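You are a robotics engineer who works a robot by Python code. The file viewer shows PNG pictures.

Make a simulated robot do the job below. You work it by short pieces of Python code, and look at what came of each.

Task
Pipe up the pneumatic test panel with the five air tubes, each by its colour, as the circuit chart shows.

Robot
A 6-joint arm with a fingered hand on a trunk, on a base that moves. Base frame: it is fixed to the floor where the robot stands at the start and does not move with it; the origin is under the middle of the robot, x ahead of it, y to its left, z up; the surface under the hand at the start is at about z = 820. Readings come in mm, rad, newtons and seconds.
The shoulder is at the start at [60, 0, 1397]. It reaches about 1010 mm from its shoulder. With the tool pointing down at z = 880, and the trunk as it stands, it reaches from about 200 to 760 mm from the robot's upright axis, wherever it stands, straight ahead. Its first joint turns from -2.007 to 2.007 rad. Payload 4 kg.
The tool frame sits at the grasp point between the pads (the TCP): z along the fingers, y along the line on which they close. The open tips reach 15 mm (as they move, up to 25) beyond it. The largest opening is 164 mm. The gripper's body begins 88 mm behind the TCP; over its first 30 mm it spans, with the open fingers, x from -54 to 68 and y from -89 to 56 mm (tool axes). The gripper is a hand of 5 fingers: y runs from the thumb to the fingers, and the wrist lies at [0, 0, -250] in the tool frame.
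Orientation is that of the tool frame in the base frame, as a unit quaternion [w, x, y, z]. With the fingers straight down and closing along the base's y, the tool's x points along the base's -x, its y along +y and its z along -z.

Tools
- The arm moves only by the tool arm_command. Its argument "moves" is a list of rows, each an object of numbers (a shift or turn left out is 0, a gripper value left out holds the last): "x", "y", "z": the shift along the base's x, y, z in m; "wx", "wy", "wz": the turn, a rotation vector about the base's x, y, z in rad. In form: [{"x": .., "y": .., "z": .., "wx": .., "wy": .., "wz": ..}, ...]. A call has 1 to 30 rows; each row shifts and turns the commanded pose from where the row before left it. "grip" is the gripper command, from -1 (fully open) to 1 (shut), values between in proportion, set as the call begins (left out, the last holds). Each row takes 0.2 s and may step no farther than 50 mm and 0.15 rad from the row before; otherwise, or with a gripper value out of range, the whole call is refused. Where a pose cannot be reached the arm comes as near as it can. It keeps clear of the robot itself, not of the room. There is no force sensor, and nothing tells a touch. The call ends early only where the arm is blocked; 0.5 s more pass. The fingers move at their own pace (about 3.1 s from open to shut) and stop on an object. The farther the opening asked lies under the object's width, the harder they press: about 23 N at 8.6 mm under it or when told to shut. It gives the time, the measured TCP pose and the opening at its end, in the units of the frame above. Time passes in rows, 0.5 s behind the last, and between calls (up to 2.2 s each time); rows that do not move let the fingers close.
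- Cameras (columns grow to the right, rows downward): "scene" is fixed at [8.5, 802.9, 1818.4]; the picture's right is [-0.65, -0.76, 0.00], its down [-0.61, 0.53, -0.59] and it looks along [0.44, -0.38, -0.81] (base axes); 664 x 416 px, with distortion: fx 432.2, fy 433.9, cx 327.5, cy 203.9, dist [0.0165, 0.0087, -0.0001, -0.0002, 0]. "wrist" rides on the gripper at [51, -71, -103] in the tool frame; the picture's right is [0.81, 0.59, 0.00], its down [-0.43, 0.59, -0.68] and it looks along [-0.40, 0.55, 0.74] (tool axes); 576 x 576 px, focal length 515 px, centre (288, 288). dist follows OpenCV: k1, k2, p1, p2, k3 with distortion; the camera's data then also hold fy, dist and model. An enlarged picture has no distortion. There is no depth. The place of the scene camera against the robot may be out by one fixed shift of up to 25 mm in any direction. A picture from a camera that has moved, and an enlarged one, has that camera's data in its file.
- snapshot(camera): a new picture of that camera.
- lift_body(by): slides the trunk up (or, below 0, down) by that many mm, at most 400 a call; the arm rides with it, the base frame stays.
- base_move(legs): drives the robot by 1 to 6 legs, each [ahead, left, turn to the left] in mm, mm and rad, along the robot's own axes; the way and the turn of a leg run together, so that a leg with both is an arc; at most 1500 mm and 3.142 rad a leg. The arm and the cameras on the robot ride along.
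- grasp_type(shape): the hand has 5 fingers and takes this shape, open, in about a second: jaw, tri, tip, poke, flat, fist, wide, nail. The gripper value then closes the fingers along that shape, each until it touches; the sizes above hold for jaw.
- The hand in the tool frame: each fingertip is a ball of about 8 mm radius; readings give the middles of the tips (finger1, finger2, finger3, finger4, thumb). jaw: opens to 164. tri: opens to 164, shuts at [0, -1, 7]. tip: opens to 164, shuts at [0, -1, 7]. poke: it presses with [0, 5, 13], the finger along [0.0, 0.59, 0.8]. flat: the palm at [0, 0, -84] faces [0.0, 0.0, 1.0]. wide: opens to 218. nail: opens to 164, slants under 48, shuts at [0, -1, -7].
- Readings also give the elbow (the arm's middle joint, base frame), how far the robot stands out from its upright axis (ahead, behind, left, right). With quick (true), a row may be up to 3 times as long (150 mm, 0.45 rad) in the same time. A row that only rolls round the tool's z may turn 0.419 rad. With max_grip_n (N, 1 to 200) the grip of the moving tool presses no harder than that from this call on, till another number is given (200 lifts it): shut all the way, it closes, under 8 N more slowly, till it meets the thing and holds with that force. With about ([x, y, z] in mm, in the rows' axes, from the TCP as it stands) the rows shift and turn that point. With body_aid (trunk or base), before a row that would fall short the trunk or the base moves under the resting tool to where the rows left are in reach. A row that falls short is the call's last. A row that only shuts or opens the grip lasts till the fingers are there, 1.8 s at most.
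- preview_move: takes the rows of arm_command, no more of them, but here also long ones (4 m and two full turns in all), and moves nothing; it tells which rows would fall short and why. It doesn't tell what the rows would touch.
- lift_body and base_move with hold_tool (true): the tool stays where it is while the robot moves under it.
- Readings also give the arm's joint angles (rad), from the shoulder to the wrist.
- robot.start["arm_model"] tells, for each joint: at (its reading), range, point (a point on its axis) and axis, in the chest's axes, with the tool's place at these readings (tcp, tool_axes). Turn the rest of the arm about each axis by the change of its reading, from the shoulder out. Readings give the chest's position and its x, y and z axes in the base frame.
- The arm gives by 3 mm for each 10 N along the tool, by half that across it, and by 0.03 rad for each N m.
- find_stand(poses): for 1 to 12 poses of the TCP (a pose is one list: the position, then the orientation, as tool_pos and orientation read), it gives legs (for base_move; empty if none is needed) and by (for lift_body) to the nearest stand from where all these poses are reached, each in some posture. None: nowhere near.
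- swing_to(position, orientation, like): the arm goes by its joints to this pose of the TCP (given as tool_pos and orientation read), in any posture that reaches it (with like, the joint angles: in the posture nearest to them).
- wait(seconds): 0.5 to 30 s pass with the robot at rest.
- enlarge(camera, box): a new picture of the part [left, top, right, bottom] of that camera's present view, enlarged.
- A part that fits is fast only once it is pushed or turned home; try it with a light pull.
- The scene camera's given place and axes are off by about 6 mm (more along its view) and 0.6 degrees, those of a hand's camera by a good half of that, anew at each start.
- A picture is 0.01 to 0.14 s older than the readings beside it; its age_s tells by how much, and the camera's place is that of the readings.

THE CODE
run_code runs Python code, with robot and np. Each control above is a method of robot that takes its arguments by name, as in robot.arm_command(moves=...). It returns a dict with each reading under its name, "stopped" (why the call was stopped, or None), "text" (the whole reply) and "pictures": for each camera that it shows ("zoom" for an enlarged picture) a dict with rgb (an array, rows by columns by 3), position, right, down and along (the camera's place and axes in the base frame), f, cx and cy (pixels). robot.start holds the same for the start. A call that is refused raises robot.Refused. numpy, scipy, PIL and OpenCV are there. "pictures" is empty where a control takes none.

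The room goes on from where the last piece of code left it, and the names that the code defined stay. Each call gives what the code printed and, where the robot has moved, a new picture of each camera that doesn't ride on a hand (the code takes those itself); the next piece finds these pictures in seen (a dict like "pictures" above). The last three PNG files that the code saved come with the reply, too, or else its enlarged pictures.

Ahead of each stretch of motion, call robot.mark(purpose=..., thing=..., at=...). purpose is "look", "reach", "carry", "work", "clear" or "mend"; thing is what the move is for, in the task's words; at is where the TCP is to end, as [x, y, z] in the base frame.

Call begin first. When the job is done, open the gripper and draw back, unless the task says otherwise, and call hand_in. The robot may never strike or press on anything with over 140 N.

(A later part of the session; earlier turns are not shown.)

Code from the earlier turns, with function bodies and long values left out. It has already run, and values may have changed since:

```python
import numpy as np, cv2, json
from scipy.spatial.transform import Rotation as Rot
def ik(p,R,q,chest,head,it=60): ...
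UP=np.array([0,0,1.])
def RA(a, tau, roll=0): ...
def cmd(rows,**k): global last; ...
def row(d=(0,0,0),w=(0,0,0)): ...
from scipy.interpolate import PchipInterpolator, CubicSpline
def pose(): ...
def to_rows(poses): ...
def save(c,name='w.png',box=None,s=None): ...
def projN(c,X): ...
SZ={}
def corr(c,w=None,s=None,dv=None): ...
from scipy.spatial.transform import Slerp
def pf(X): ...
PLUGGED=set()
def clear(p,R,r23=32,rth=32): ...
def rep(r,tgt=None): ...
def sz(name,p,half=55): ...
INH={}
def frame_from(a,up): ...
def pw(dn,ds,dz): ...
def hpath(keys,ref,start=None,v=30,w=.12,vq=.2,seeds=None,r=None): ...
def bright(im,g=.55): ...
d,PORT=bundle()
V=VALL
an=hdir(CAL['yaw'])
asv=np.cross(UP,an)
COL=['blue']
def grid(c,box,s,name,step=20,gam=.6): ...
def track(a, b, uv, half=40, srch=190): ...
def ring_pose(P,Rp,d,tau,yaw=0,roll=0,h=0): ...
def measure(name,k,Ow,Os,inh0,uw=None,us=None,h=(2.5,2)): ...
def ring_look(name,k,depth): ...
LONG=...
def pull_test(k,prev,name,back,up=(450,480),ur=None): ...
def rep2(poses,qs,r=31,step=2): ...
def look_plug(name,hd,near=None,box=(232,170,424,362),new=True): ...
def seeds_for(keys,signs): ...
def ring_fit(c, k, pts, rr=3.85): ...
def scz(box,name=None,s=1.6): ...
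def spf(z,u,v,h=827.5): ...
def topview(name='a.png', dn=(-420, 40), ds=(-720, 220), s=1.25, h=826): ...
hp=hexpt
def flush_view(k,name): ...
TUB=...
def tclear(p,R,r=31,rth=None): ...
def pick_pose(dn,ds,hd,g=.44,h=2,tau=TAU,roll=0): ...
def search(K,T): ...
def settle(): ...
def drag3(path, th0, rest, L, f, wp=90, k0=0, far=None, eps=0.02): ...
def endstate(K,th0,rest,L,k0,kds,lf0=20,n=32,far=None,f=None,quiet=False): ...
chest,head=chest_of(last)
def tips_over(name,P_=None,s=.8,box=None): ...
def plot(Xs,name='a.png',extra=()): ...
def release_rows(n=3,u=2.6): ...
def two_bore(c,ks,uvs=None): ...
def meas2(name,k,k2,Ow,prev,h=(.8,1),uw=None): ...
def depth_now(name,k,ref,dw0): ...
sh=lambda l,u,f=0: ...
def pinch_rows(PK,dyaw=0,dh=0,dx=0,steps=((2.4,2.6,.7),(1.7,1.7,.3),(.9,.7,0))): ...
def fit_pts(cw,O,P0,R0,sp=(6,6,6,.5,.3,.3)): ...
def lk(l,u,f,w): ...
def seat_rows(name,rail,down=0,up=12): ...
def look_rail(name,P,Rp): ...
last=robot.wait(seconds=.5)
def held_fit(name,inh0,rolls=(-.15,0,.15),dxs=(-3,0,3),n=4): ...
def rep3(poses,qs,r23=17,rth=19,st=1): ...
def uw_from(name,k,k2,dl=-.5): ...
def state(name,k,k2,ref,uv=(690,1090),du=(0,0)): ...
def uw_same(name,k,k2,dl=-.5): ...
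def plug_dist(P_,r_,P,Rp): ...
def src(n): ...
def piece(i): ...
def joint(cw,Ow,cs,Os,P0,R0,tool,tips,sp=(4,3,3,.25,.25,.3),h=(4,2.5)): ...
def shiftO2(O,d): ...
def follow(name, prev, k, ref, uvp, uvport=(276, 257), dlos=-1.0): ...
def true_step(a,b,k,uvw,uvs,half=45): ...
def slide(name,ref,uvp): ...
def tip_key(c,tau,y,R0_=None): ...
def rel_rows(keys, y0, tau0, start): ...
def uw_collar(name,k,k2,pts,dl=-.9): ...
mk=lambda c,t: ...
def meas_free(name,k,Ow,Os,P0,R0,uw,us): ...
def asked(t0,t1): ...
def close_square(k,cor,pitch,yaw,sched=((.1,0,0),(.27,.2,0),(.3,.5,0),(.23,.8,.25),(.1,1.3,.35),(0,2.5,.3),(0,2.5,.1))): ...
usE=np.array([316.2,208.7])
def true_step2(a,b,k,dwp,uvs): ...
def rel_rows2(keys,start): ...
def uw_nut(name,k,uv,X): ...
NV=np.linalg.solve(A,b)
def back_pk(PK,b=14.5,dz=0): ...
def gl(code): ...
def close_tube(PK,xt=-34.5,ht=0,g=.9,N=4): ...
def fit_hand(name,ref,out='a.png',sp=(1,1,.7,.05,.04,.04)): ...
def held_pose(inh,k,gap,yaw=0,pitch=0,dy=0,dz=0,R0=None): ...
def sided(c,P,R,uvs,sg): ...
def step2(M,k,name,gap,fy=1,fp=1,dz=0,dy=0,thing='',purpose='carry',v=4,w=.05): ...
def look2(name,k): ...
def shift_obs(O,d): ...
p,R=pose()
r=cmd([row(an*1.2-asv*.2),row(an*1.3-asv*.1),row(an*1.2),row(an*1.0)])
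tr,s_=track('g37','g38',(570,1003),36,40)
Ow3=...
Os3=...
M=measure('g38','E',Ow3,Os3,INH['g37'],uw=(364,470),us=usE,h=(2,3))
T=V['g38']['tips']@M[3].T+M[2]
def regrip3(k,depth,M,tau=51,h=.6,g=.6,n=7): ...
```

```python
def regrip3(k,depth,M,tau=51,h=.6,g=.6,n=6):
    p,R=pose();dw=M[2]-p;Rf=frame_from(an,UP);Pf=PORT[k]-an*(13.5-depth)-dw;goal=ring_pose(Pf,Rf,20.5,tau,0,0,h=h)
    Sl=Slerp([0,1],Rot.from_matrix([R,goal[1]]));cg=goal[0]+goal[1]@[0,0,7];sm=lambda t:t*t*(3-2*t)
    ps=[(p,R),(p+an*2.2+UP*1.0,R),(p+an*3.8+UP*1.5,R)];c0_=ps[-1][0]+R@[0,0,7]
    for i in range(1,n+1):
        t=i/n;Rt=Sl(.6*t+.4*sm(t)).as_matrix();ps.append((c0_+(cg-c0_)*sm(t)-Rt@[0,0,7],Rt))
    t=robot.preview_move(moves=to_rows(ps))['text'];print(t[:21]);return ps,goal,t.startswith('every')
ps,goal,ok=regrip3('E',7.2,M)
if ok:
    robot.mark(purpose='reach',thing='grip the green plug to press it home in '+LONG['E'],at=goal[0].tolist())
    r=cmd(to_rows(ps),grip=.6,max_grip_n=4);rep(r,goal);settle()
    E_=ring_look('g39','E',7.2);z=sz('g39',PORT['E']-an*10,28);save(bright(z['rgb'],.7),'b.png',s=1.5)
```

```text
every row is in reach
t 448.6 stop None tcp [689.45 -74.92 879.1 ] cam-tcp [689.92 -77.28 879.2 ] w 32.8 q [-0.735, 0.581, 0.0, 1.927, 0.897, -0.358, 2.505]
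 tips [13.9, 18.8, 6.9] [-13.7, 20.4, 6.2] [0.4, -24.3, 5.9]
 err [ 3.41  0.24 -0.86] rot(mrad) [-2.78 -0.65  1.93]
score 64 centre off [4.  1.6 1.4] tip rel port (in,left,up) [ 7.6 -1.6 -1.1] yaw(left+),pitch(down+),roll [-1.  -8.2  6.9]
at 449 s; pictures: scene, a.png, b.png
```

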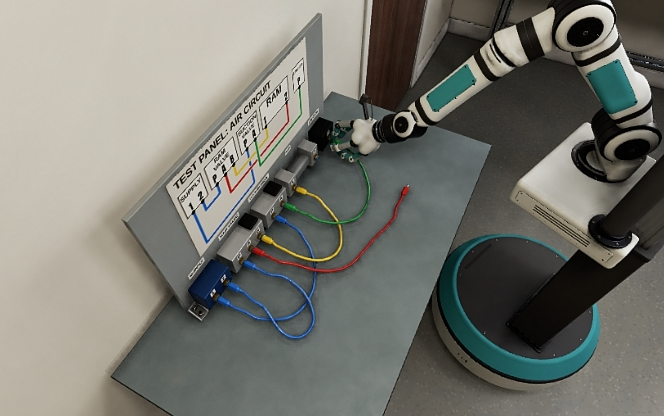

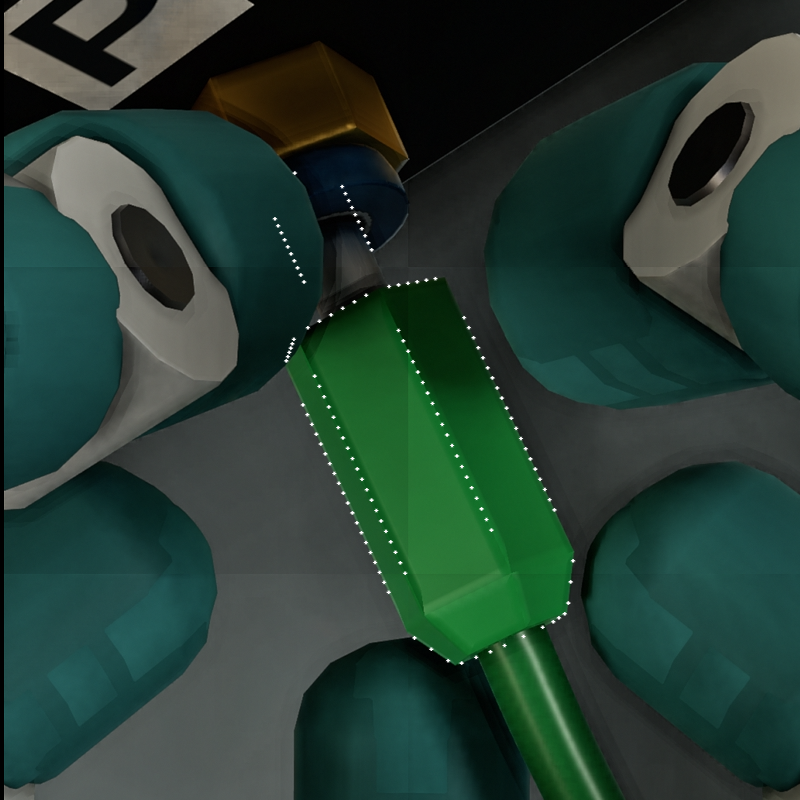

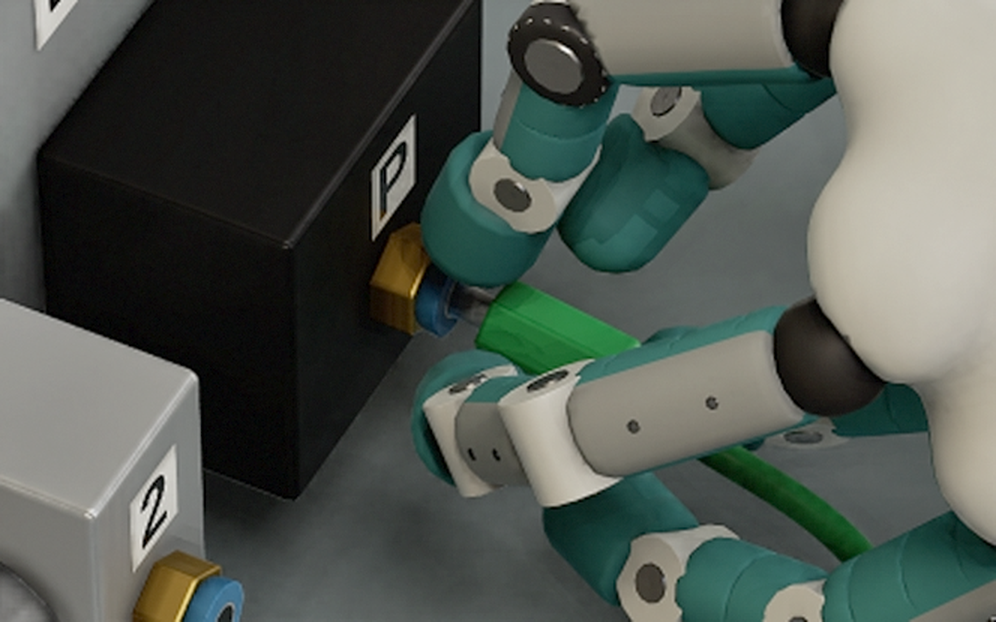

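```python
grid(V['g39'],(300,250,800,1000),1.35,'a.png',20,.6);grid(SZ['g39'],(270,170,440,270),6.5,'b.png',10,.6)
cw=corr(V['g39']);print([(a_,projN(cw,(E_[1]+E_[2]@hp(0,a_))[None])[0].round(0).tolist()) for a_ in range(0,360,60)])
cs=corr(SZ['g39']);print(projN(cs,PORT['E'][None]),[(a_,projN(cs,(E_[1]+E_[2]@hp(0,a_))[None])[0].round(0).tolist()) for a_ in range(0,360,60)]);print(NV if 'NV' in globals() else None, pf(NV)-pf(PORT['E']), projN(cw,NV[None]),projN(cw,PORT['E'][None]))
print(projN(corr(SZ['g38']),PORT['E'][None]))
```

```text
[(0, [363.0, 523.0]), (60, [376.0, 483.0]), (120, [484.0, 423.0]), (180, [569.0, 409.0]), (240, [546.0, 451.0]), (300, [447.0, 506.0])]
[[304.53 197.47]] [(0, [314.0, 227.0]), (60, [326.0, 200.0]), (120, [339.0, 183.0]), (180, [341.0, 193.0]), (240, [329.0, 220.0]), (300, [316.0, 237.0])]
[701.73 190.27 881.2 ] [[ 4.49 -7.49  4.78]] [[421.55 239.82]] [[388.68 387.58]]
[[316.23 209.07]]
at 449 s; pictures: a.png, b.png
```

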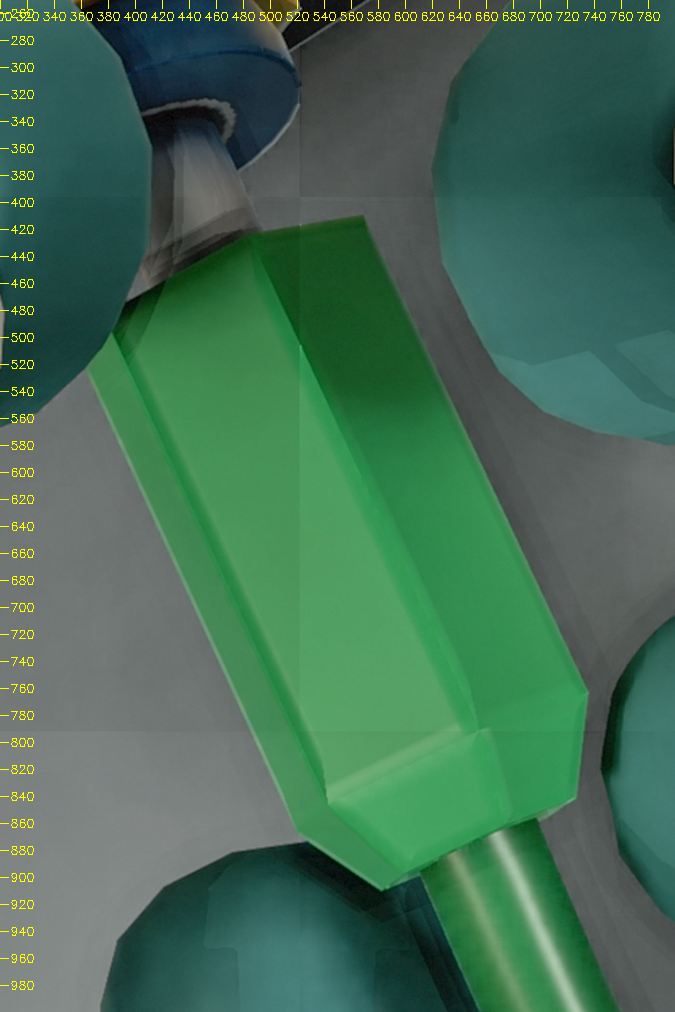

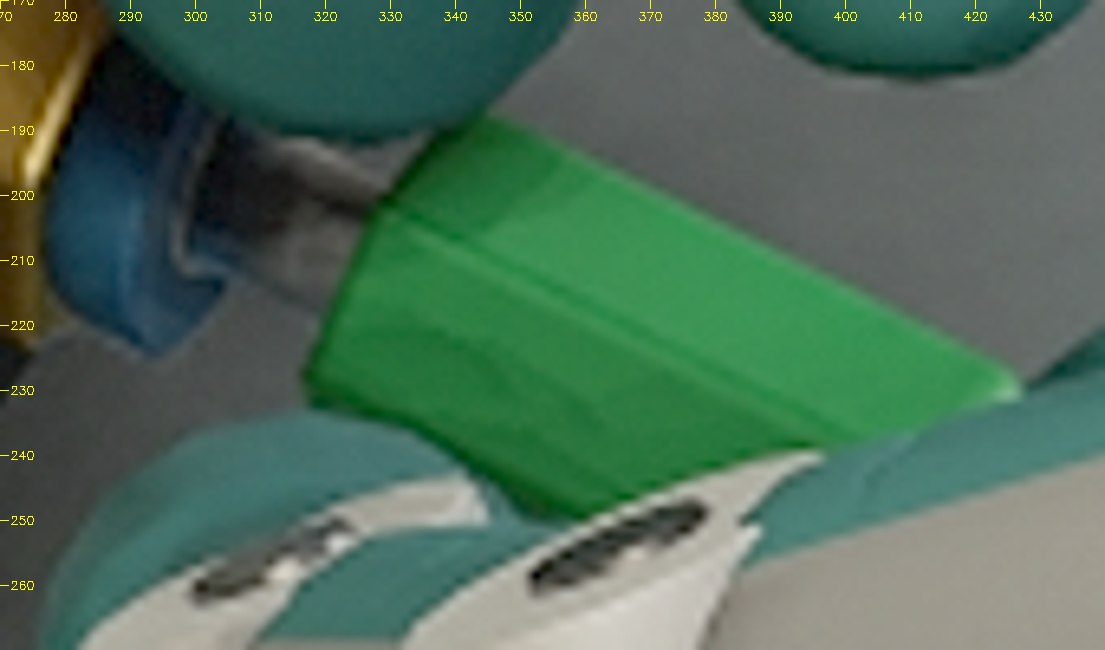

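```python
Ow4=[('p',hp(0,120),(486,423),2),('p',hp(0,180),(568,410),2),('p',hp(-24,180),(735,765),3),('p',hp(-28,180,5),(726,842),3),('p',hp(-24,0),(521,868),3),('p',hp(-24,60),(541,845),4),('p',hp(-24,120),(655,790),5),('l',(hp(0,0),hp(-24,0)),[(365,525)],2)]
Os4=[('p',hp(0,0),(316.5,227.5),.8),('p',hp(0,60),(327,202),.8),('l',(hp(0,120),hp(-24,120)),[(346,188),(424,227)],.7),('l',(hp(0,60),hp(-24,60)),[(400,238)],1.2)]
M=meas_free('g39','E',Ow4,Os4,E_[1],E_[2],(417,362),(304.5,197.1))
print('ring centre',pf(M[2]+M[3]@[0,0,7])-pf(PORT['E']),'plug -20.5',pf(M[0]-M[1][:,0]*20.5)-pf(PORT['E']),'hand',Rot.from_matrix(frame_from(an,UP).T@M[3]@RA([1,0,0],0).T).as_euler('ZYX',degrees=True))
```

```text
bore px [417 362] offset [-0.7  2.2  0.5]
res [-0.4  0.5  1.   0.   0.  -0.4  0.  -0.2 -0.4  0.   0.5  0.2  0.   0.3 -0.4 -1.4  1.1  0.2 -0.9  0.9  0.2 -0.2 -0.3  0.5  0.4  0.   0.  -0.  -0.7  0.4 -0.6] sd [0.08 0.08 0.13 0.01 0.01 0.   0.52] dlos -1.75
tip rel port (in,left,up) [6.3 0.1 0.4] yaw(left+),pitch(down+),roll [-1.1 -8.1  7.3]
ring centre [[-23.7    1.81   0.37]] plug -20.5 [[-27.36   0.76  -4.4 ]] hand [  0.31 -51.04  -0.25]
at 449 s; pictures: a.png
```

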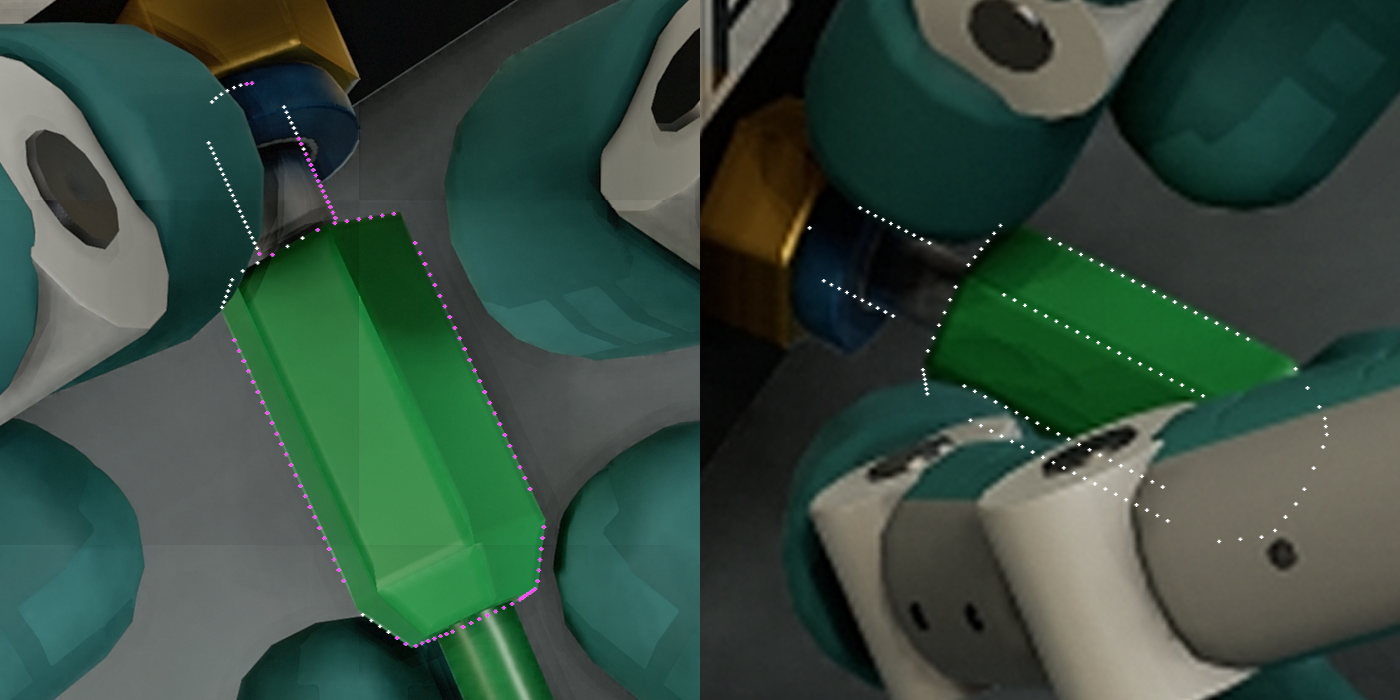

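```python
def rows_pf(L): return [row(an*a+asv*b+UP*c) for a,b,c in L]
p,R=pose();robot.mark(purpose='work',thing='press the green tube home in '+LONG['E'],at=(p+an*4+UP*1.6).tolist())
r=cmd(rows_pf([(-2.2,-1.0,-.8),(-1.,-.5,-.2),(.3,0,1.),(.7,0,1.),(1.3,0,.6),(2.5,0,0),(2.5,0,0)]),grip=1,max_grip_n=18);settle()
print(r['fingertips'],'moved',(pf(pose()[0])-pf(p)).round(1));flush_view('E','g40')
```

```text
[[9.5, -2.3, 6.2], [8.7, 11.2, 6.4], [-10.3, 13.5, 7.6], [-10.0, -1.0, 6.0], [0.2, -8.7, 4.7]] moved [[ 1.4 -2.8  3.7]]
at 450 s; pictures: scene, a.png
```

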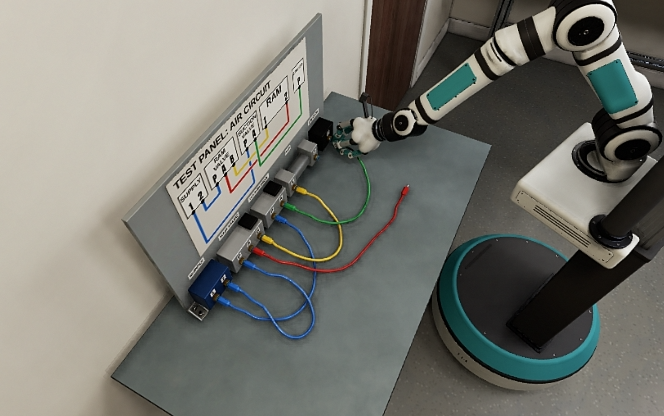

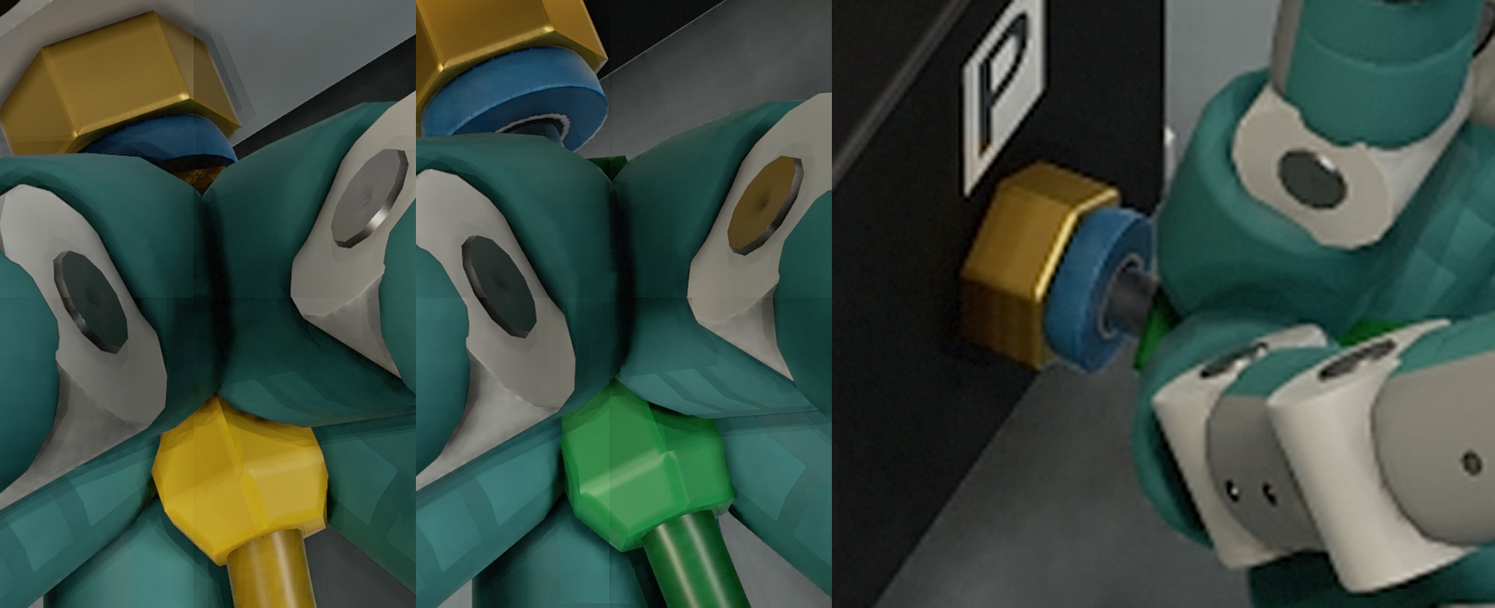

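```python
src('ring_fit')
grid(V['g40'],(280,400,800,1150),1.35,'a.png',20,.6);grid(SZ['g40'],(270,160,400,270),8,'b.png',10,.6)
```

```text
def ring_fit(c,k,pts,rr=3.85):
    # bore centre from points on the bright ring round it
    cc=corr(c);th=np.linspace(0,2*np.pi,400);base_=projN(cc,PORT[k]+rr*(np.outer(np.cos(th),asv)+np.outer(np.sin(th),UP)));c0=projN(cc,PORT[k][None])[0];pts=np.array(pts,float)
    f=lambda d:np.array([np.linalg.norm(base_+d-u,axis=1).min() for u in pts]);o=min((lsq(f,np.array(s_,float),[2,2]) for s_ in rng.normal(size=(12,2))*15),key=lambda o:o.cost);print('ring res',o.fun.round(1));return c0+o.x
at 450 s; pictures: a.png, b.png
```

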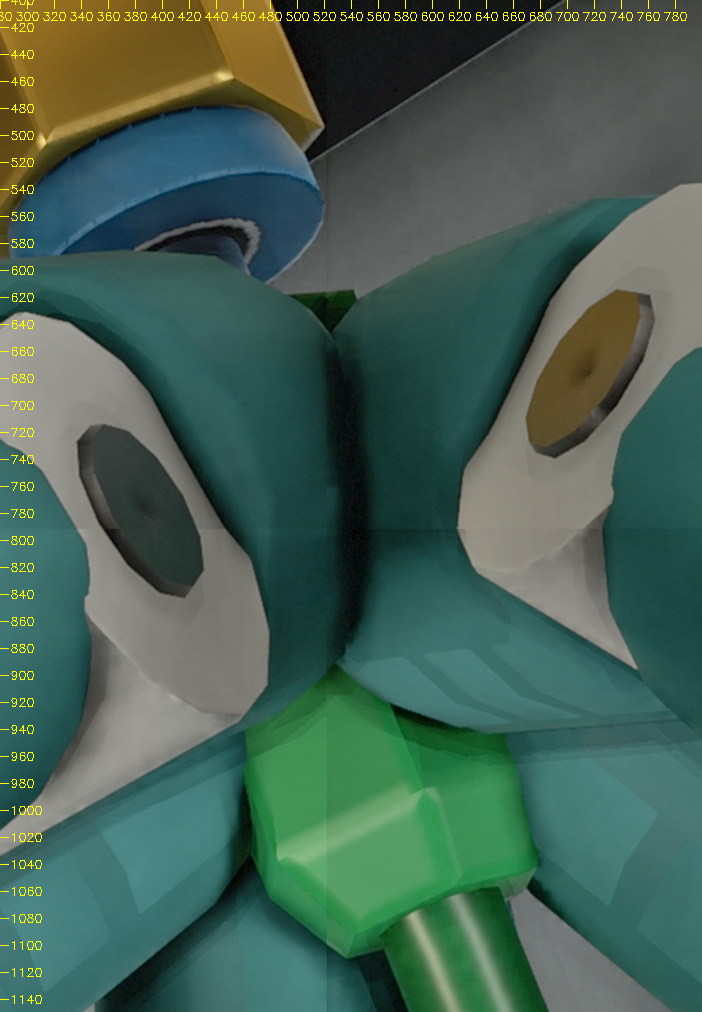

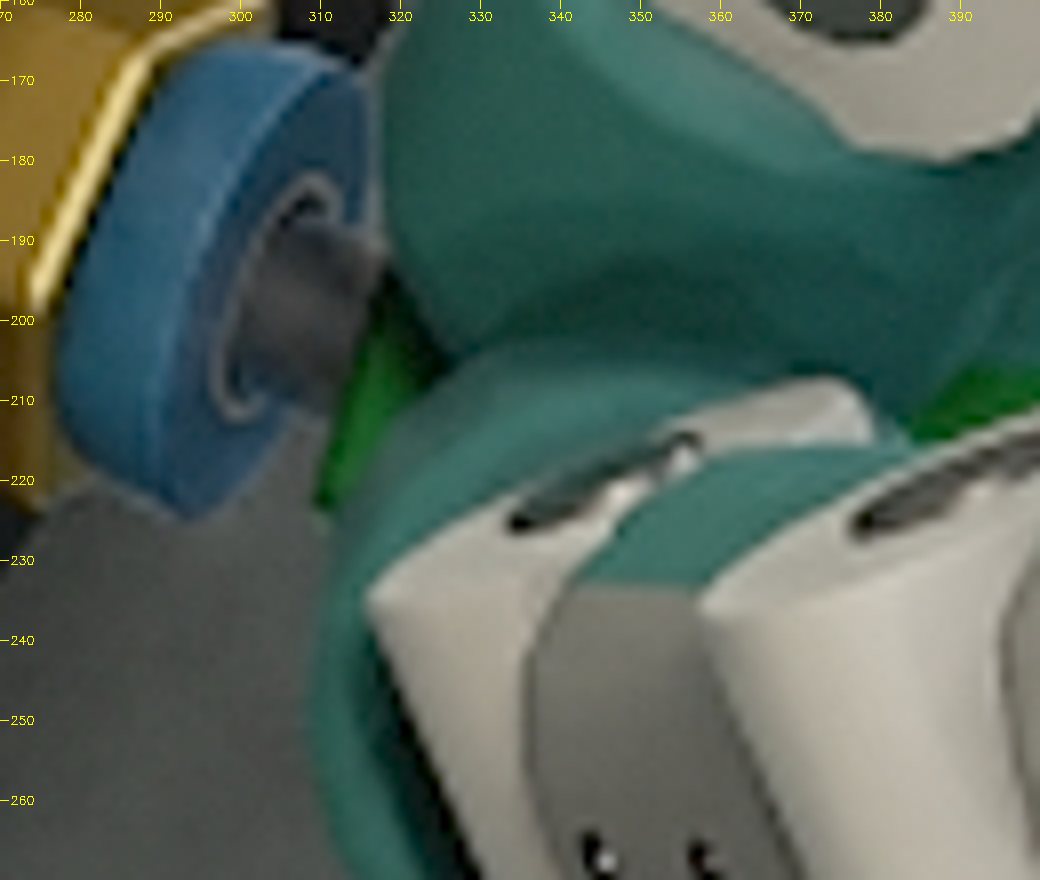

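```python
uw=ring_fit(V['g40'],'E',[(384,585),(410,572),(445,564),(468,570),(470,588)]);print(uw)
Ow4=[('p',hp(0,180),(542,615),2),('p',hp(-28,180,5),(677,1043),4),('p',hp(-24,0),(479,1065),4),('p',hp(-24,60),(486,1040),3),('p',hp(-24,120),(597,984),4),('p',hp(-28,120,5),(616,1064),4),('p',hp(-28,60,5),(537,1109),4),('l',(hp(0,120),hp(0,180)),[(497,618)],2),('l',(hp(0,120),hp(-24,120)),[(570,925)],3)]
Os4=[('p',hp(0,0),(309,223),.8),('l',(hp(0,0),hp(0,60)),[(315.3,199)],.7),('s',1,[(313,188.5)],.7),('s',-1,[(310,212)],.7)]
M=meas_free('g40','E',Ow4,Os4,PORT['E']-an*5.5,frame_from(an,UP),uw,(304.5,197.1))
print('ring centre',pf(M[2]+M[3]@[0,0,7])-pf(PORT['E']),'plug -20.5',pf(M[0]-M[1][:,0]*20.5)-pf(PORT['E']),'hand',Rot.from_matrix(frame_from(an,UP).T@M[3]@RA([1,0,0],0).T).as_euler('ZYX',degrees=True))
```

```text
ring res [0.5 0.5 0.3 0.9 0.8]
[415.81 597.52]
bore px [415.8 597.5] offset [-0.7  2.   0.5]
res [ 0.3  0.   0.2  0.9 -0.2  1.3 -0.3  0.3 -0.7  0.9 -0.2 -0.7  1.4 -3.3 -0.2 -0.3 -0.6  0.  -0.5 -1.1  0.8  0.1  0.1  0.   0.1 -0.1 -0.1  0.9  0.3  0.4] sd [0.11 0.1  0.15 0.02 0.02 0.01 0.64] dlos 0.18
tip rel port (in,left,up) [8.2 0.  0.3] yaw(left+),pitch(down+),roll [-1.1 -1.2  2.8]
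ring centre [[-21.54  -0.52   2.4 ]] plug -20.5 [[-25.76   0.71  -0.36]] hand [  0.41 -51.1   -0.34]
at 450 s; pictures: a.png
```

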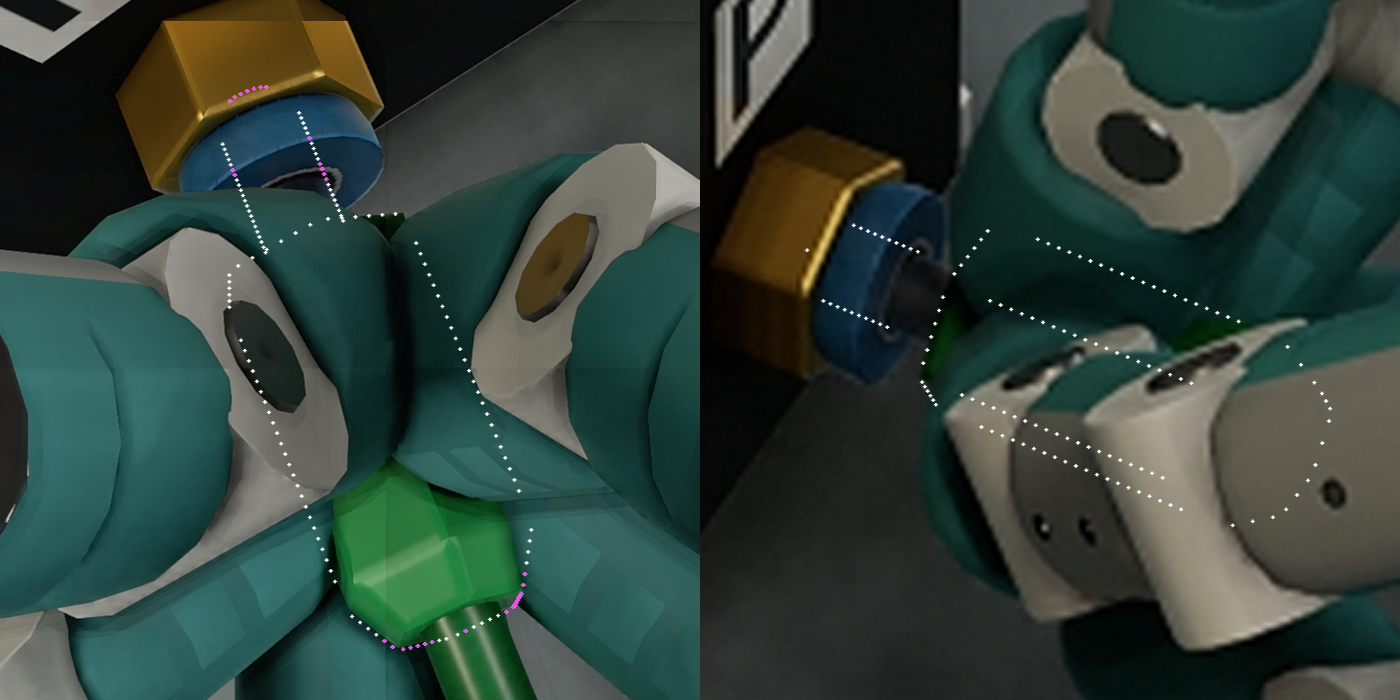

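```python
p,R=pose();robot.mark(purpose='work',thing='press the green tube home in '+LONG['E'],at=(p+an*5.5).tolist())
r=cmd(rows_pf([(2.2,-.1,.05)]*5));settle()
print(r['fingertips'],'moved',(pf(pose()[0])-pf(p)).round(1),r['stopped']);flush_view('E','g41')
```

```text
[[8.9, -0.8, 5.9], [8.7, 11.2, 6.4], [-10.3, 13.5, 7.6], [-10.0, -1.0, 6.0], [-0.5, -8.3, 4.4]] moved [[6.4 0.8 0.2]] None
at 452 s; pictures: scene, a.png
```

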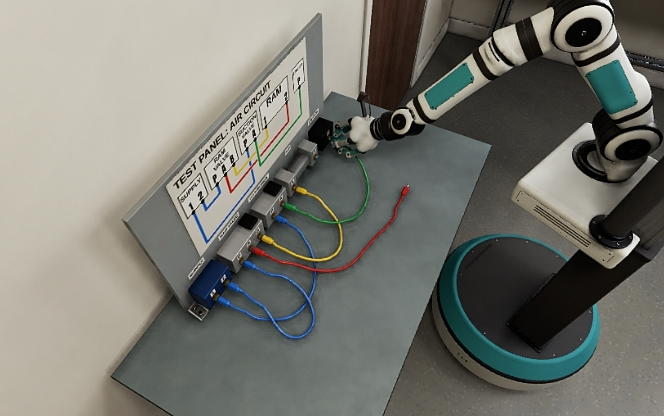

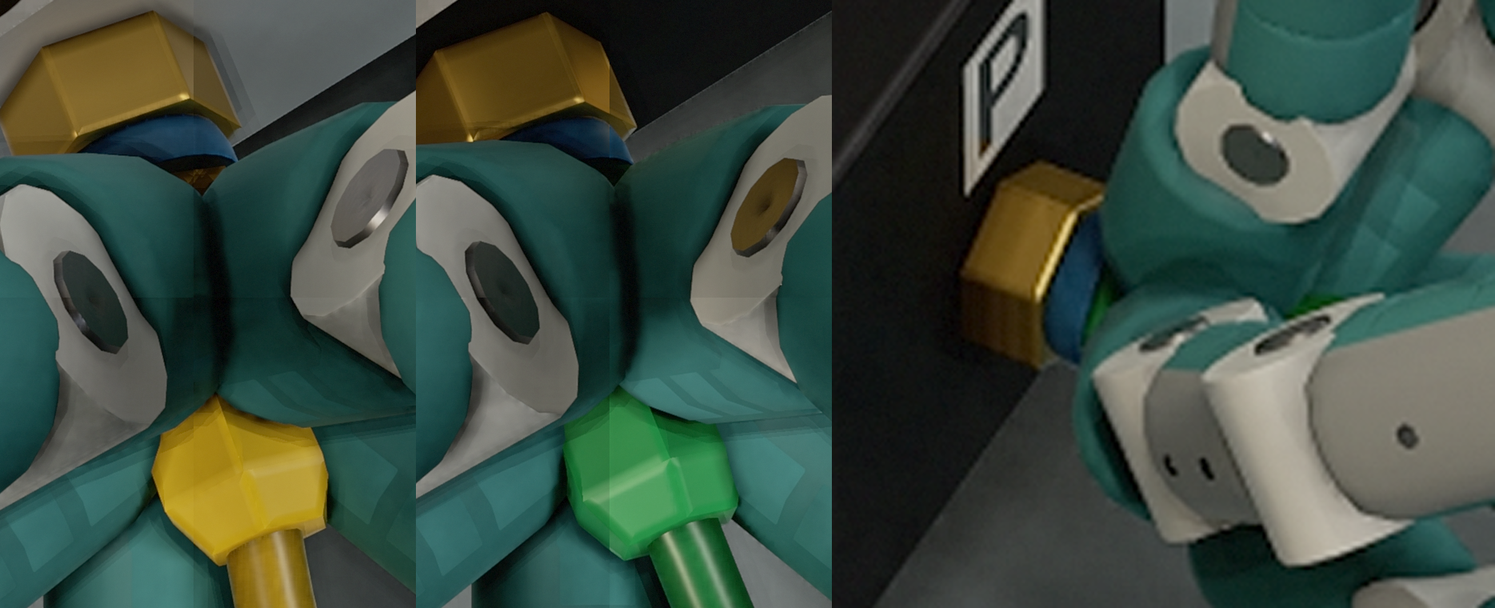

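```python
pull_test('E','g41','g42',10.8,(400,480),(560,990))
z=sz('g42',PORT['E']-an*10,28);save(np.hstack([cv2.resize(bright(SZ[n_]['rgb'][120:280,230:420],.7),(760,640),interpolation=cv2.INTER_CUBIC) for n_ in('g41','g42')]),'b.png',s=1)
```

```text
moved [-0.8 -0.8 -0.2] of -10.8
port px [-11 -17] 1.0 plug px [-13 -22] 1.0
at 453 s; pictures: scene, a.png, b.png
```

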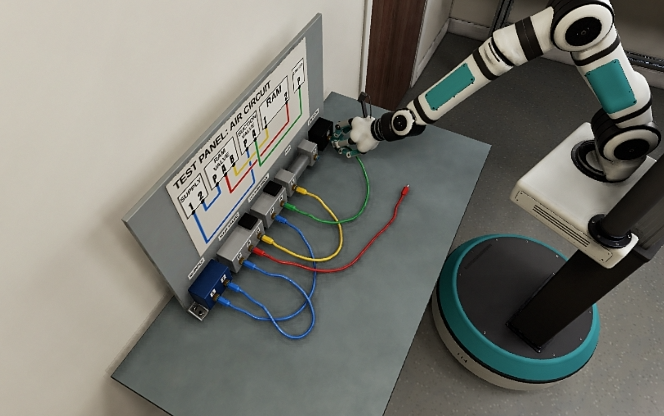

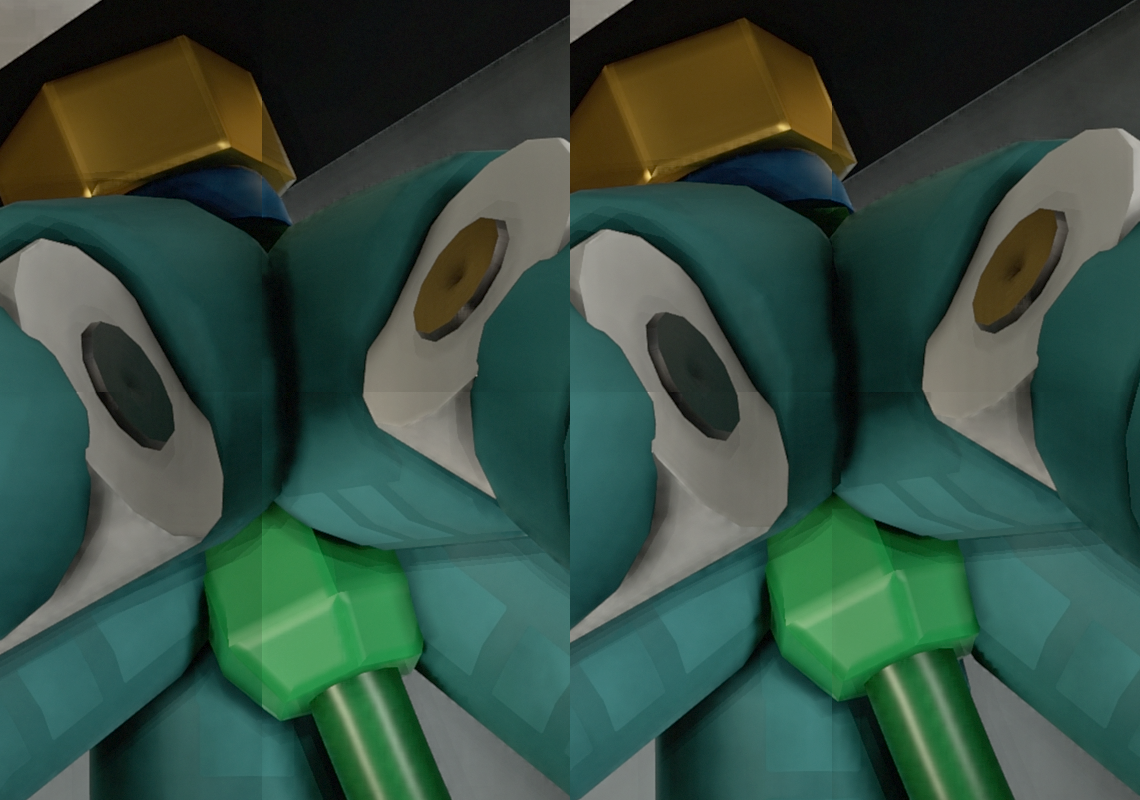

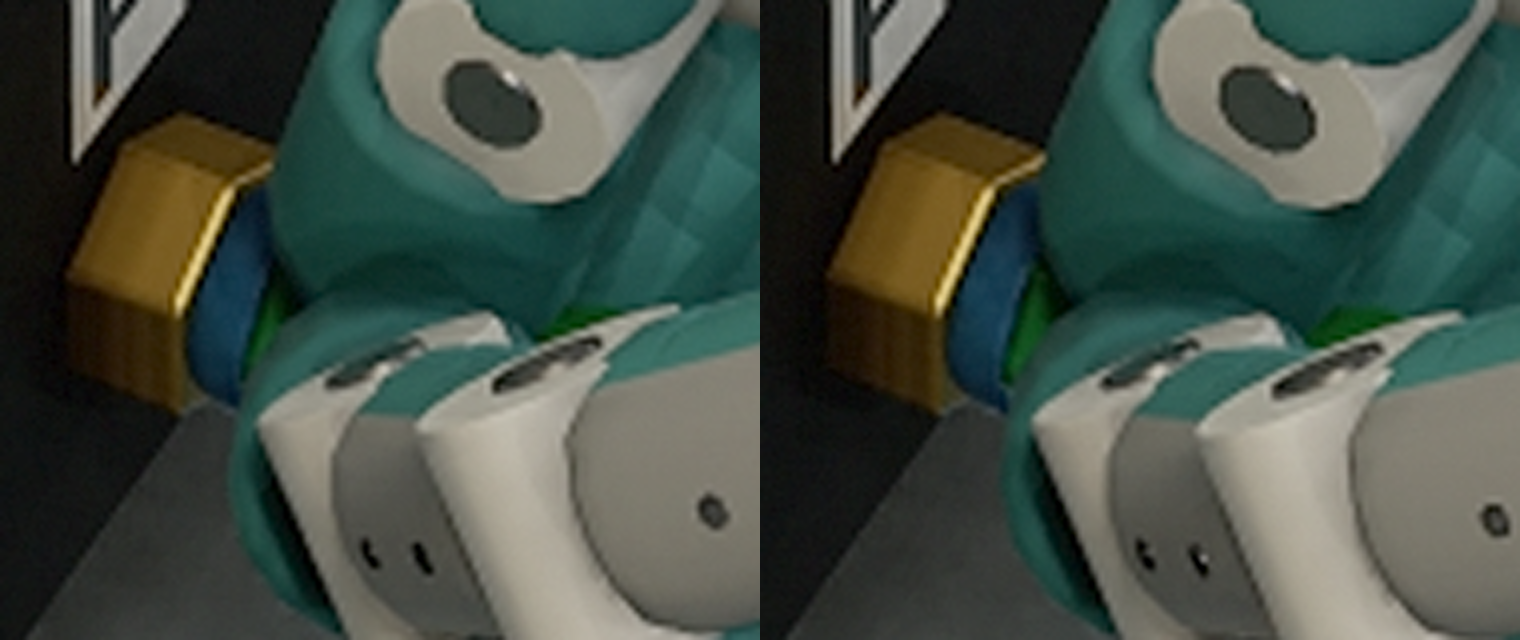

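```python
PLUGGED.add('E');COL[0]='red'
topview('b.png',ds=(-820,120))
z=scz((392,178,420,206),'a.png',1.5)
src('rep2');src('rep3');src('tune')
print(TUB.keys())
```

```text
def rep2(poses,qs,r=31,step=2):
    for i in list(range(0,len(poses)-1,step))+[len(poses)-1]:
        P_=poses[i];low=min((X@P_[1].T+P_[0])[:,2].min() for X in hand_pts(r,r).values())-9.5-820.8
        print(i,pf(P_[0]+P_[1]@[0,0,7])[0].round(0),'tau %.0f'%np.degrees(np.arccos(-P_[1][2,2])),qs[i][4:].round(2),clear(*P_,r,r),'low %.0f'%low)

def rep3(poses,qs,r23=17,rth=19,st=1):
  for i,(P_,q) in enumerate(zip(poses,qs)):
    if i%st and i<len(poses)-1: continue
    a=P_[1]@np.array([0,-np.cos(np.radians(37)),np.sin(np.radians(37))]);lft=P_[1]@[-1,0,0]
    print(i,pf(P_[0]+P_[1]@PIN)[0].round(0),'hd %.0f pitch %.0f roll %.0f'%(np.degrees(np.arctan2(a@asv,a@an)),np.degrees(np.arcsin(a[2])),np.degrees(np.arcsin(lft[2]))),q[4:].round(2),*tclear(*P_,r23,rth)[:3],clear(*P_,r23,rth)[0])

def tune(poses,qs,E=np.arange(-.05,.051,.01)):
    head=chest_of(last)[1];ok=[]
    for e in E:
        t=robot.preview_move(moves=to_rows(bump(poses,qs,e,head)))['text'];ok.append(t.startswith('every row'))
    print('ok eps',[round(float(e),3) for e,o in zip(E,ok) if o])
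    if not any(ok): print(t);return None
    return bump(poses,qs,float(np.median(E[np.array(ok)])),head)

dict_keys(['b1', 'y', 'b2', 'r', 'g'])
at 453 s; pictures: b.png, a.png
```

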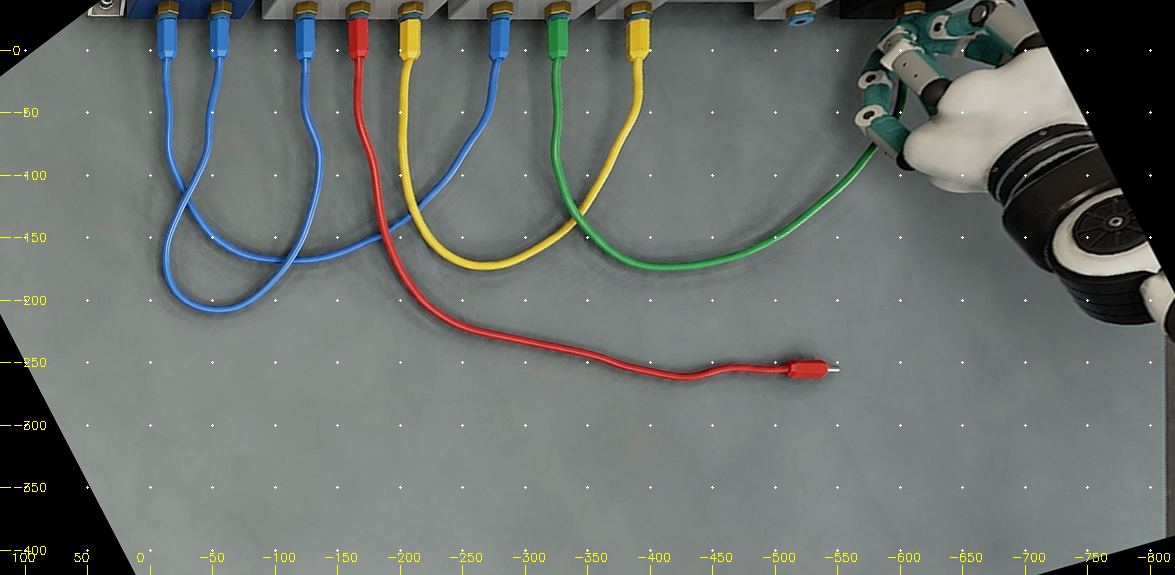

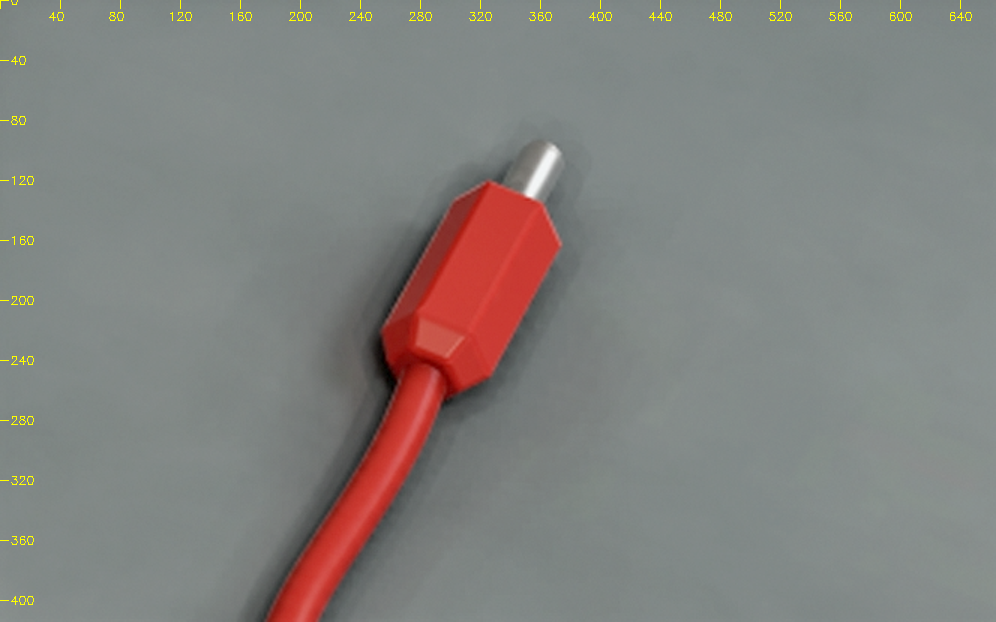

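```python
rearR=spf(z,283,252);tipR=spf(z,362,106);hdR=np.degrees(np.arctan2(*(tipR-rearR)[::-1]));print(rearR,tipR,hdR,np.linalg.norm(tipR-rearR))
Kg=np.array([(-28,-297,0),(-70,-299,-15),(-110,-318,-38),(-150,-350,-46),(-172,-400,-52),(-168,-460,-52),(-145,-515,-50),(-110,-548,-36),(-70,-561,-14),(-28,-563.8,0)],float)
u_=np.r_[0,np.cumsum(np.linalg.norm(np.diff(Kg,axis=0),axis=1))];TUB['g']=PchipInterpolator(u_,Kg)(np.linspace(0,u_[-1],150))
d_=np.array([np.cos(np.radians(hdR)),np.sin(np.radians(hdR))]);m_=rearR-d_*7
goal=pick_pose(m_[0],m_[1],hdR+2,h=23);p,R=pose()
p=p-an*2   # the hand springs back when it lets go
keys=[(p-an*5+UP*5,R),(p-an*12+UP*22,R),(p-an*42+UP*48,R),pw(-150,-555,35),pick_pose(m_[0]+8,m_[1]-4,hdR+6,h=45),goal]
sd=seeds_for(keys,[-1]*len(keys))
poses,qs=hpath(keys,np.array([0,0,7.]),start=(p,R),seeds=sd,v=32,w=.13,vq=.2);print(len(poses));rep2(poses,qs,r=28,step=1)
print([tclear(*P_,28)[:3] for P_ in poses])
```

```text
[-255.5 -507.3] [-255.9 -547.1] -90.57581759324499 39.80200999949627
[[0.93, -0.35, 2.47], [0.99, -0.34, 2.4], [1.07, -0.34, 2.34], None, [2.61, -1.3, 2.45], [2.64, -1.3, 2.52]]
18
0 [ -17. -566.    2.] tau 51 [ 0.91 -0.35  2.49] (np.float64(4.3), 'th', 'box8') low 30
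1 [ -24. -566.   10.] tau 51 [ 0.93 -0.35  2.47] (np.float64(3.5), 'f3', 'E') low 39
2 [ -33. -566.   30.] tau 52 [ 1.   -0.34  2.4 ] (np.float64(12.7), 'f3', 'E') low 58
3 [ -57. -567.   50.] tau 52 [ 1.05 -0.34  2.35] (np.float64(41.1), 'f3', 'E') low 78
4 [ -86. -565.   48.] tau 50 [ 1.2  -0.39  2.35] (np.float64(64.0), 'f4', 'E') low 76
5 [-106. -563.   45.] tau 50 [ 1.36 -0.48  2.35] (np.float64(74.9), 'th', 'E') low 73
6 [-121. -561.   42.] tau 50 [ 1.51 -0.57  2.36] (np.float64(84.0), 'f4', 'E') low 69
7 [-135. -559.   38.] tau 49 [ 1.65 -0.67  2.36] (np.float64(92.2), 'f4', 'E') low 66
8 [-147. -556.   36.] tau 49 [ 1.79 -0.77  2.37] (np.float64(100.5), 'f4', 'E') low 63
9 [-160. -552.   33.] tau 48 [ 1.92 -0.87  2.37] (np.float64(109.2), 'f4', 'E') low 61
10 [-172. -549.   31.] tau 47 [ 2.04 -0.96  2.38] (np.float64(118.3), 'f4', 'E') low 59
11 [-184. -545.   30.] tau 46 [ 2.15 -1.04  2.39] (np.float64(127.8), 'f4', 'E') low 58
12 [-196. -541.   28.] tau 44 [ 2.26 -1.12  2.4 ] (np.float64(137.8), 'f4', 'E') low 57
13 [-208. -537.   25.] tau 42 [ 2.37 -1.19  2.41] (np.float64(147.8), 'f4', 'E') low 55
14 [-222. -533.   22.] tau 40 [ 2.47 -1.25  2.42] (np.float64(157.1), 'f4', 'E') low 52
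15 [-239. -527.   15.] tau 38 [ 2.58 -1.3   2.45] (np.float64(166.9), 'f4', 'E') low 47
16 [-251. -522.   -1.] tau 37 [ 2.63 -1.3   2.49] (np.float64(171.6), 'f4', 'E') low 32
17 [-255. -520.  -11.] tau 37 [ 2.64 -1.3   2.52] (np.float64(172.3), 'f4', 'E') low 21
[(np.float64(7.7), 'f3', 'g'), (np.float64(2.2), 'f3', 'g'), (np.float64(9.3), 'f3', 'g'), (np.float64(32.6), 'f3', 'g'), (np.float64(43.5), 'f3', 'g'), (np.float64(49.6), 'f3', 'g'), (np.float64(53.4), 'f3', 'g'), (np.float64(55.1), 'f3', 'g'), (np.float64(56.4), 'f3', 'g'), (np.float64(58.0), 'f3', 'g'), (np.float64(59.6), 'f3', 'g'), (np.float64(61.0), 'f2', 'r'), (np.float64(57.4), 'f2', 'r'), (np.float64(53.1), 'f2', 'r'), (np.float64(46.6), 'f2', 'r'), (np.float64(38.6), 'f2', 'r'), (np.float64(26.2), 'f2', 'r'), (np.float64(18.4), 'f2', 'r')]
at 453 s; pictures: none, as the robot has not moved
```

```python
rows=[row(np.zeros(3))]*3+to_rows(poses[:4]);rows2=to_rows(poses[3:])
t=robot.preview_move(moves=rows+rows2)['text'];print(t[:120])
if t.startswith('every'):
    robot.mark(purpose='reach',thing='red tube, free end',at=goal[0].tolist())
    r=cmd(rows+rows2,grip=.52,max_grip_n=4);rep(r,goal);settle()
    PK=look_plug('r40',-90,near=pw(-255.7,-522,-48.5),box=(192,110,424,362));save(bright(V['r40']['rgb'],.75),'b.png',s=.8)
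```

```text
every row is in reach
fingertips at the last pose, as now bent (base frame): [[432.0, 140.0, 866.0], [427.0, 150.0, 858.
t 458.3 stop None tcp [461.7  -25.34 870.4 ] cam-tcp [462.72 -26.12 870.65] w 39.7 q [-1.089, 0.66, 0.0, 1.672, 2.635, -1.292, 2.522]
 tips [16.8, 21.5, 6.3] [-16.1, 22.1, 7.0] [0.3, -27.3, 5.9]
 err [-0.47  0.93 -0.32] rot(mrad) [ 0.69 -3.84  6.53]
score 79 pinch place pf [-254.5 -514.2  -48.6] heading,pitch,roll [-90.7   0.1   0.8]
 tips rel. to pinch place (fwd,left,up) [[-11.7, -18.3, 24.8], [-13.2, 14.6, 24.0]] hand yaw off 2.4
at 458 s; pictures: scene, a.png, b.png
```

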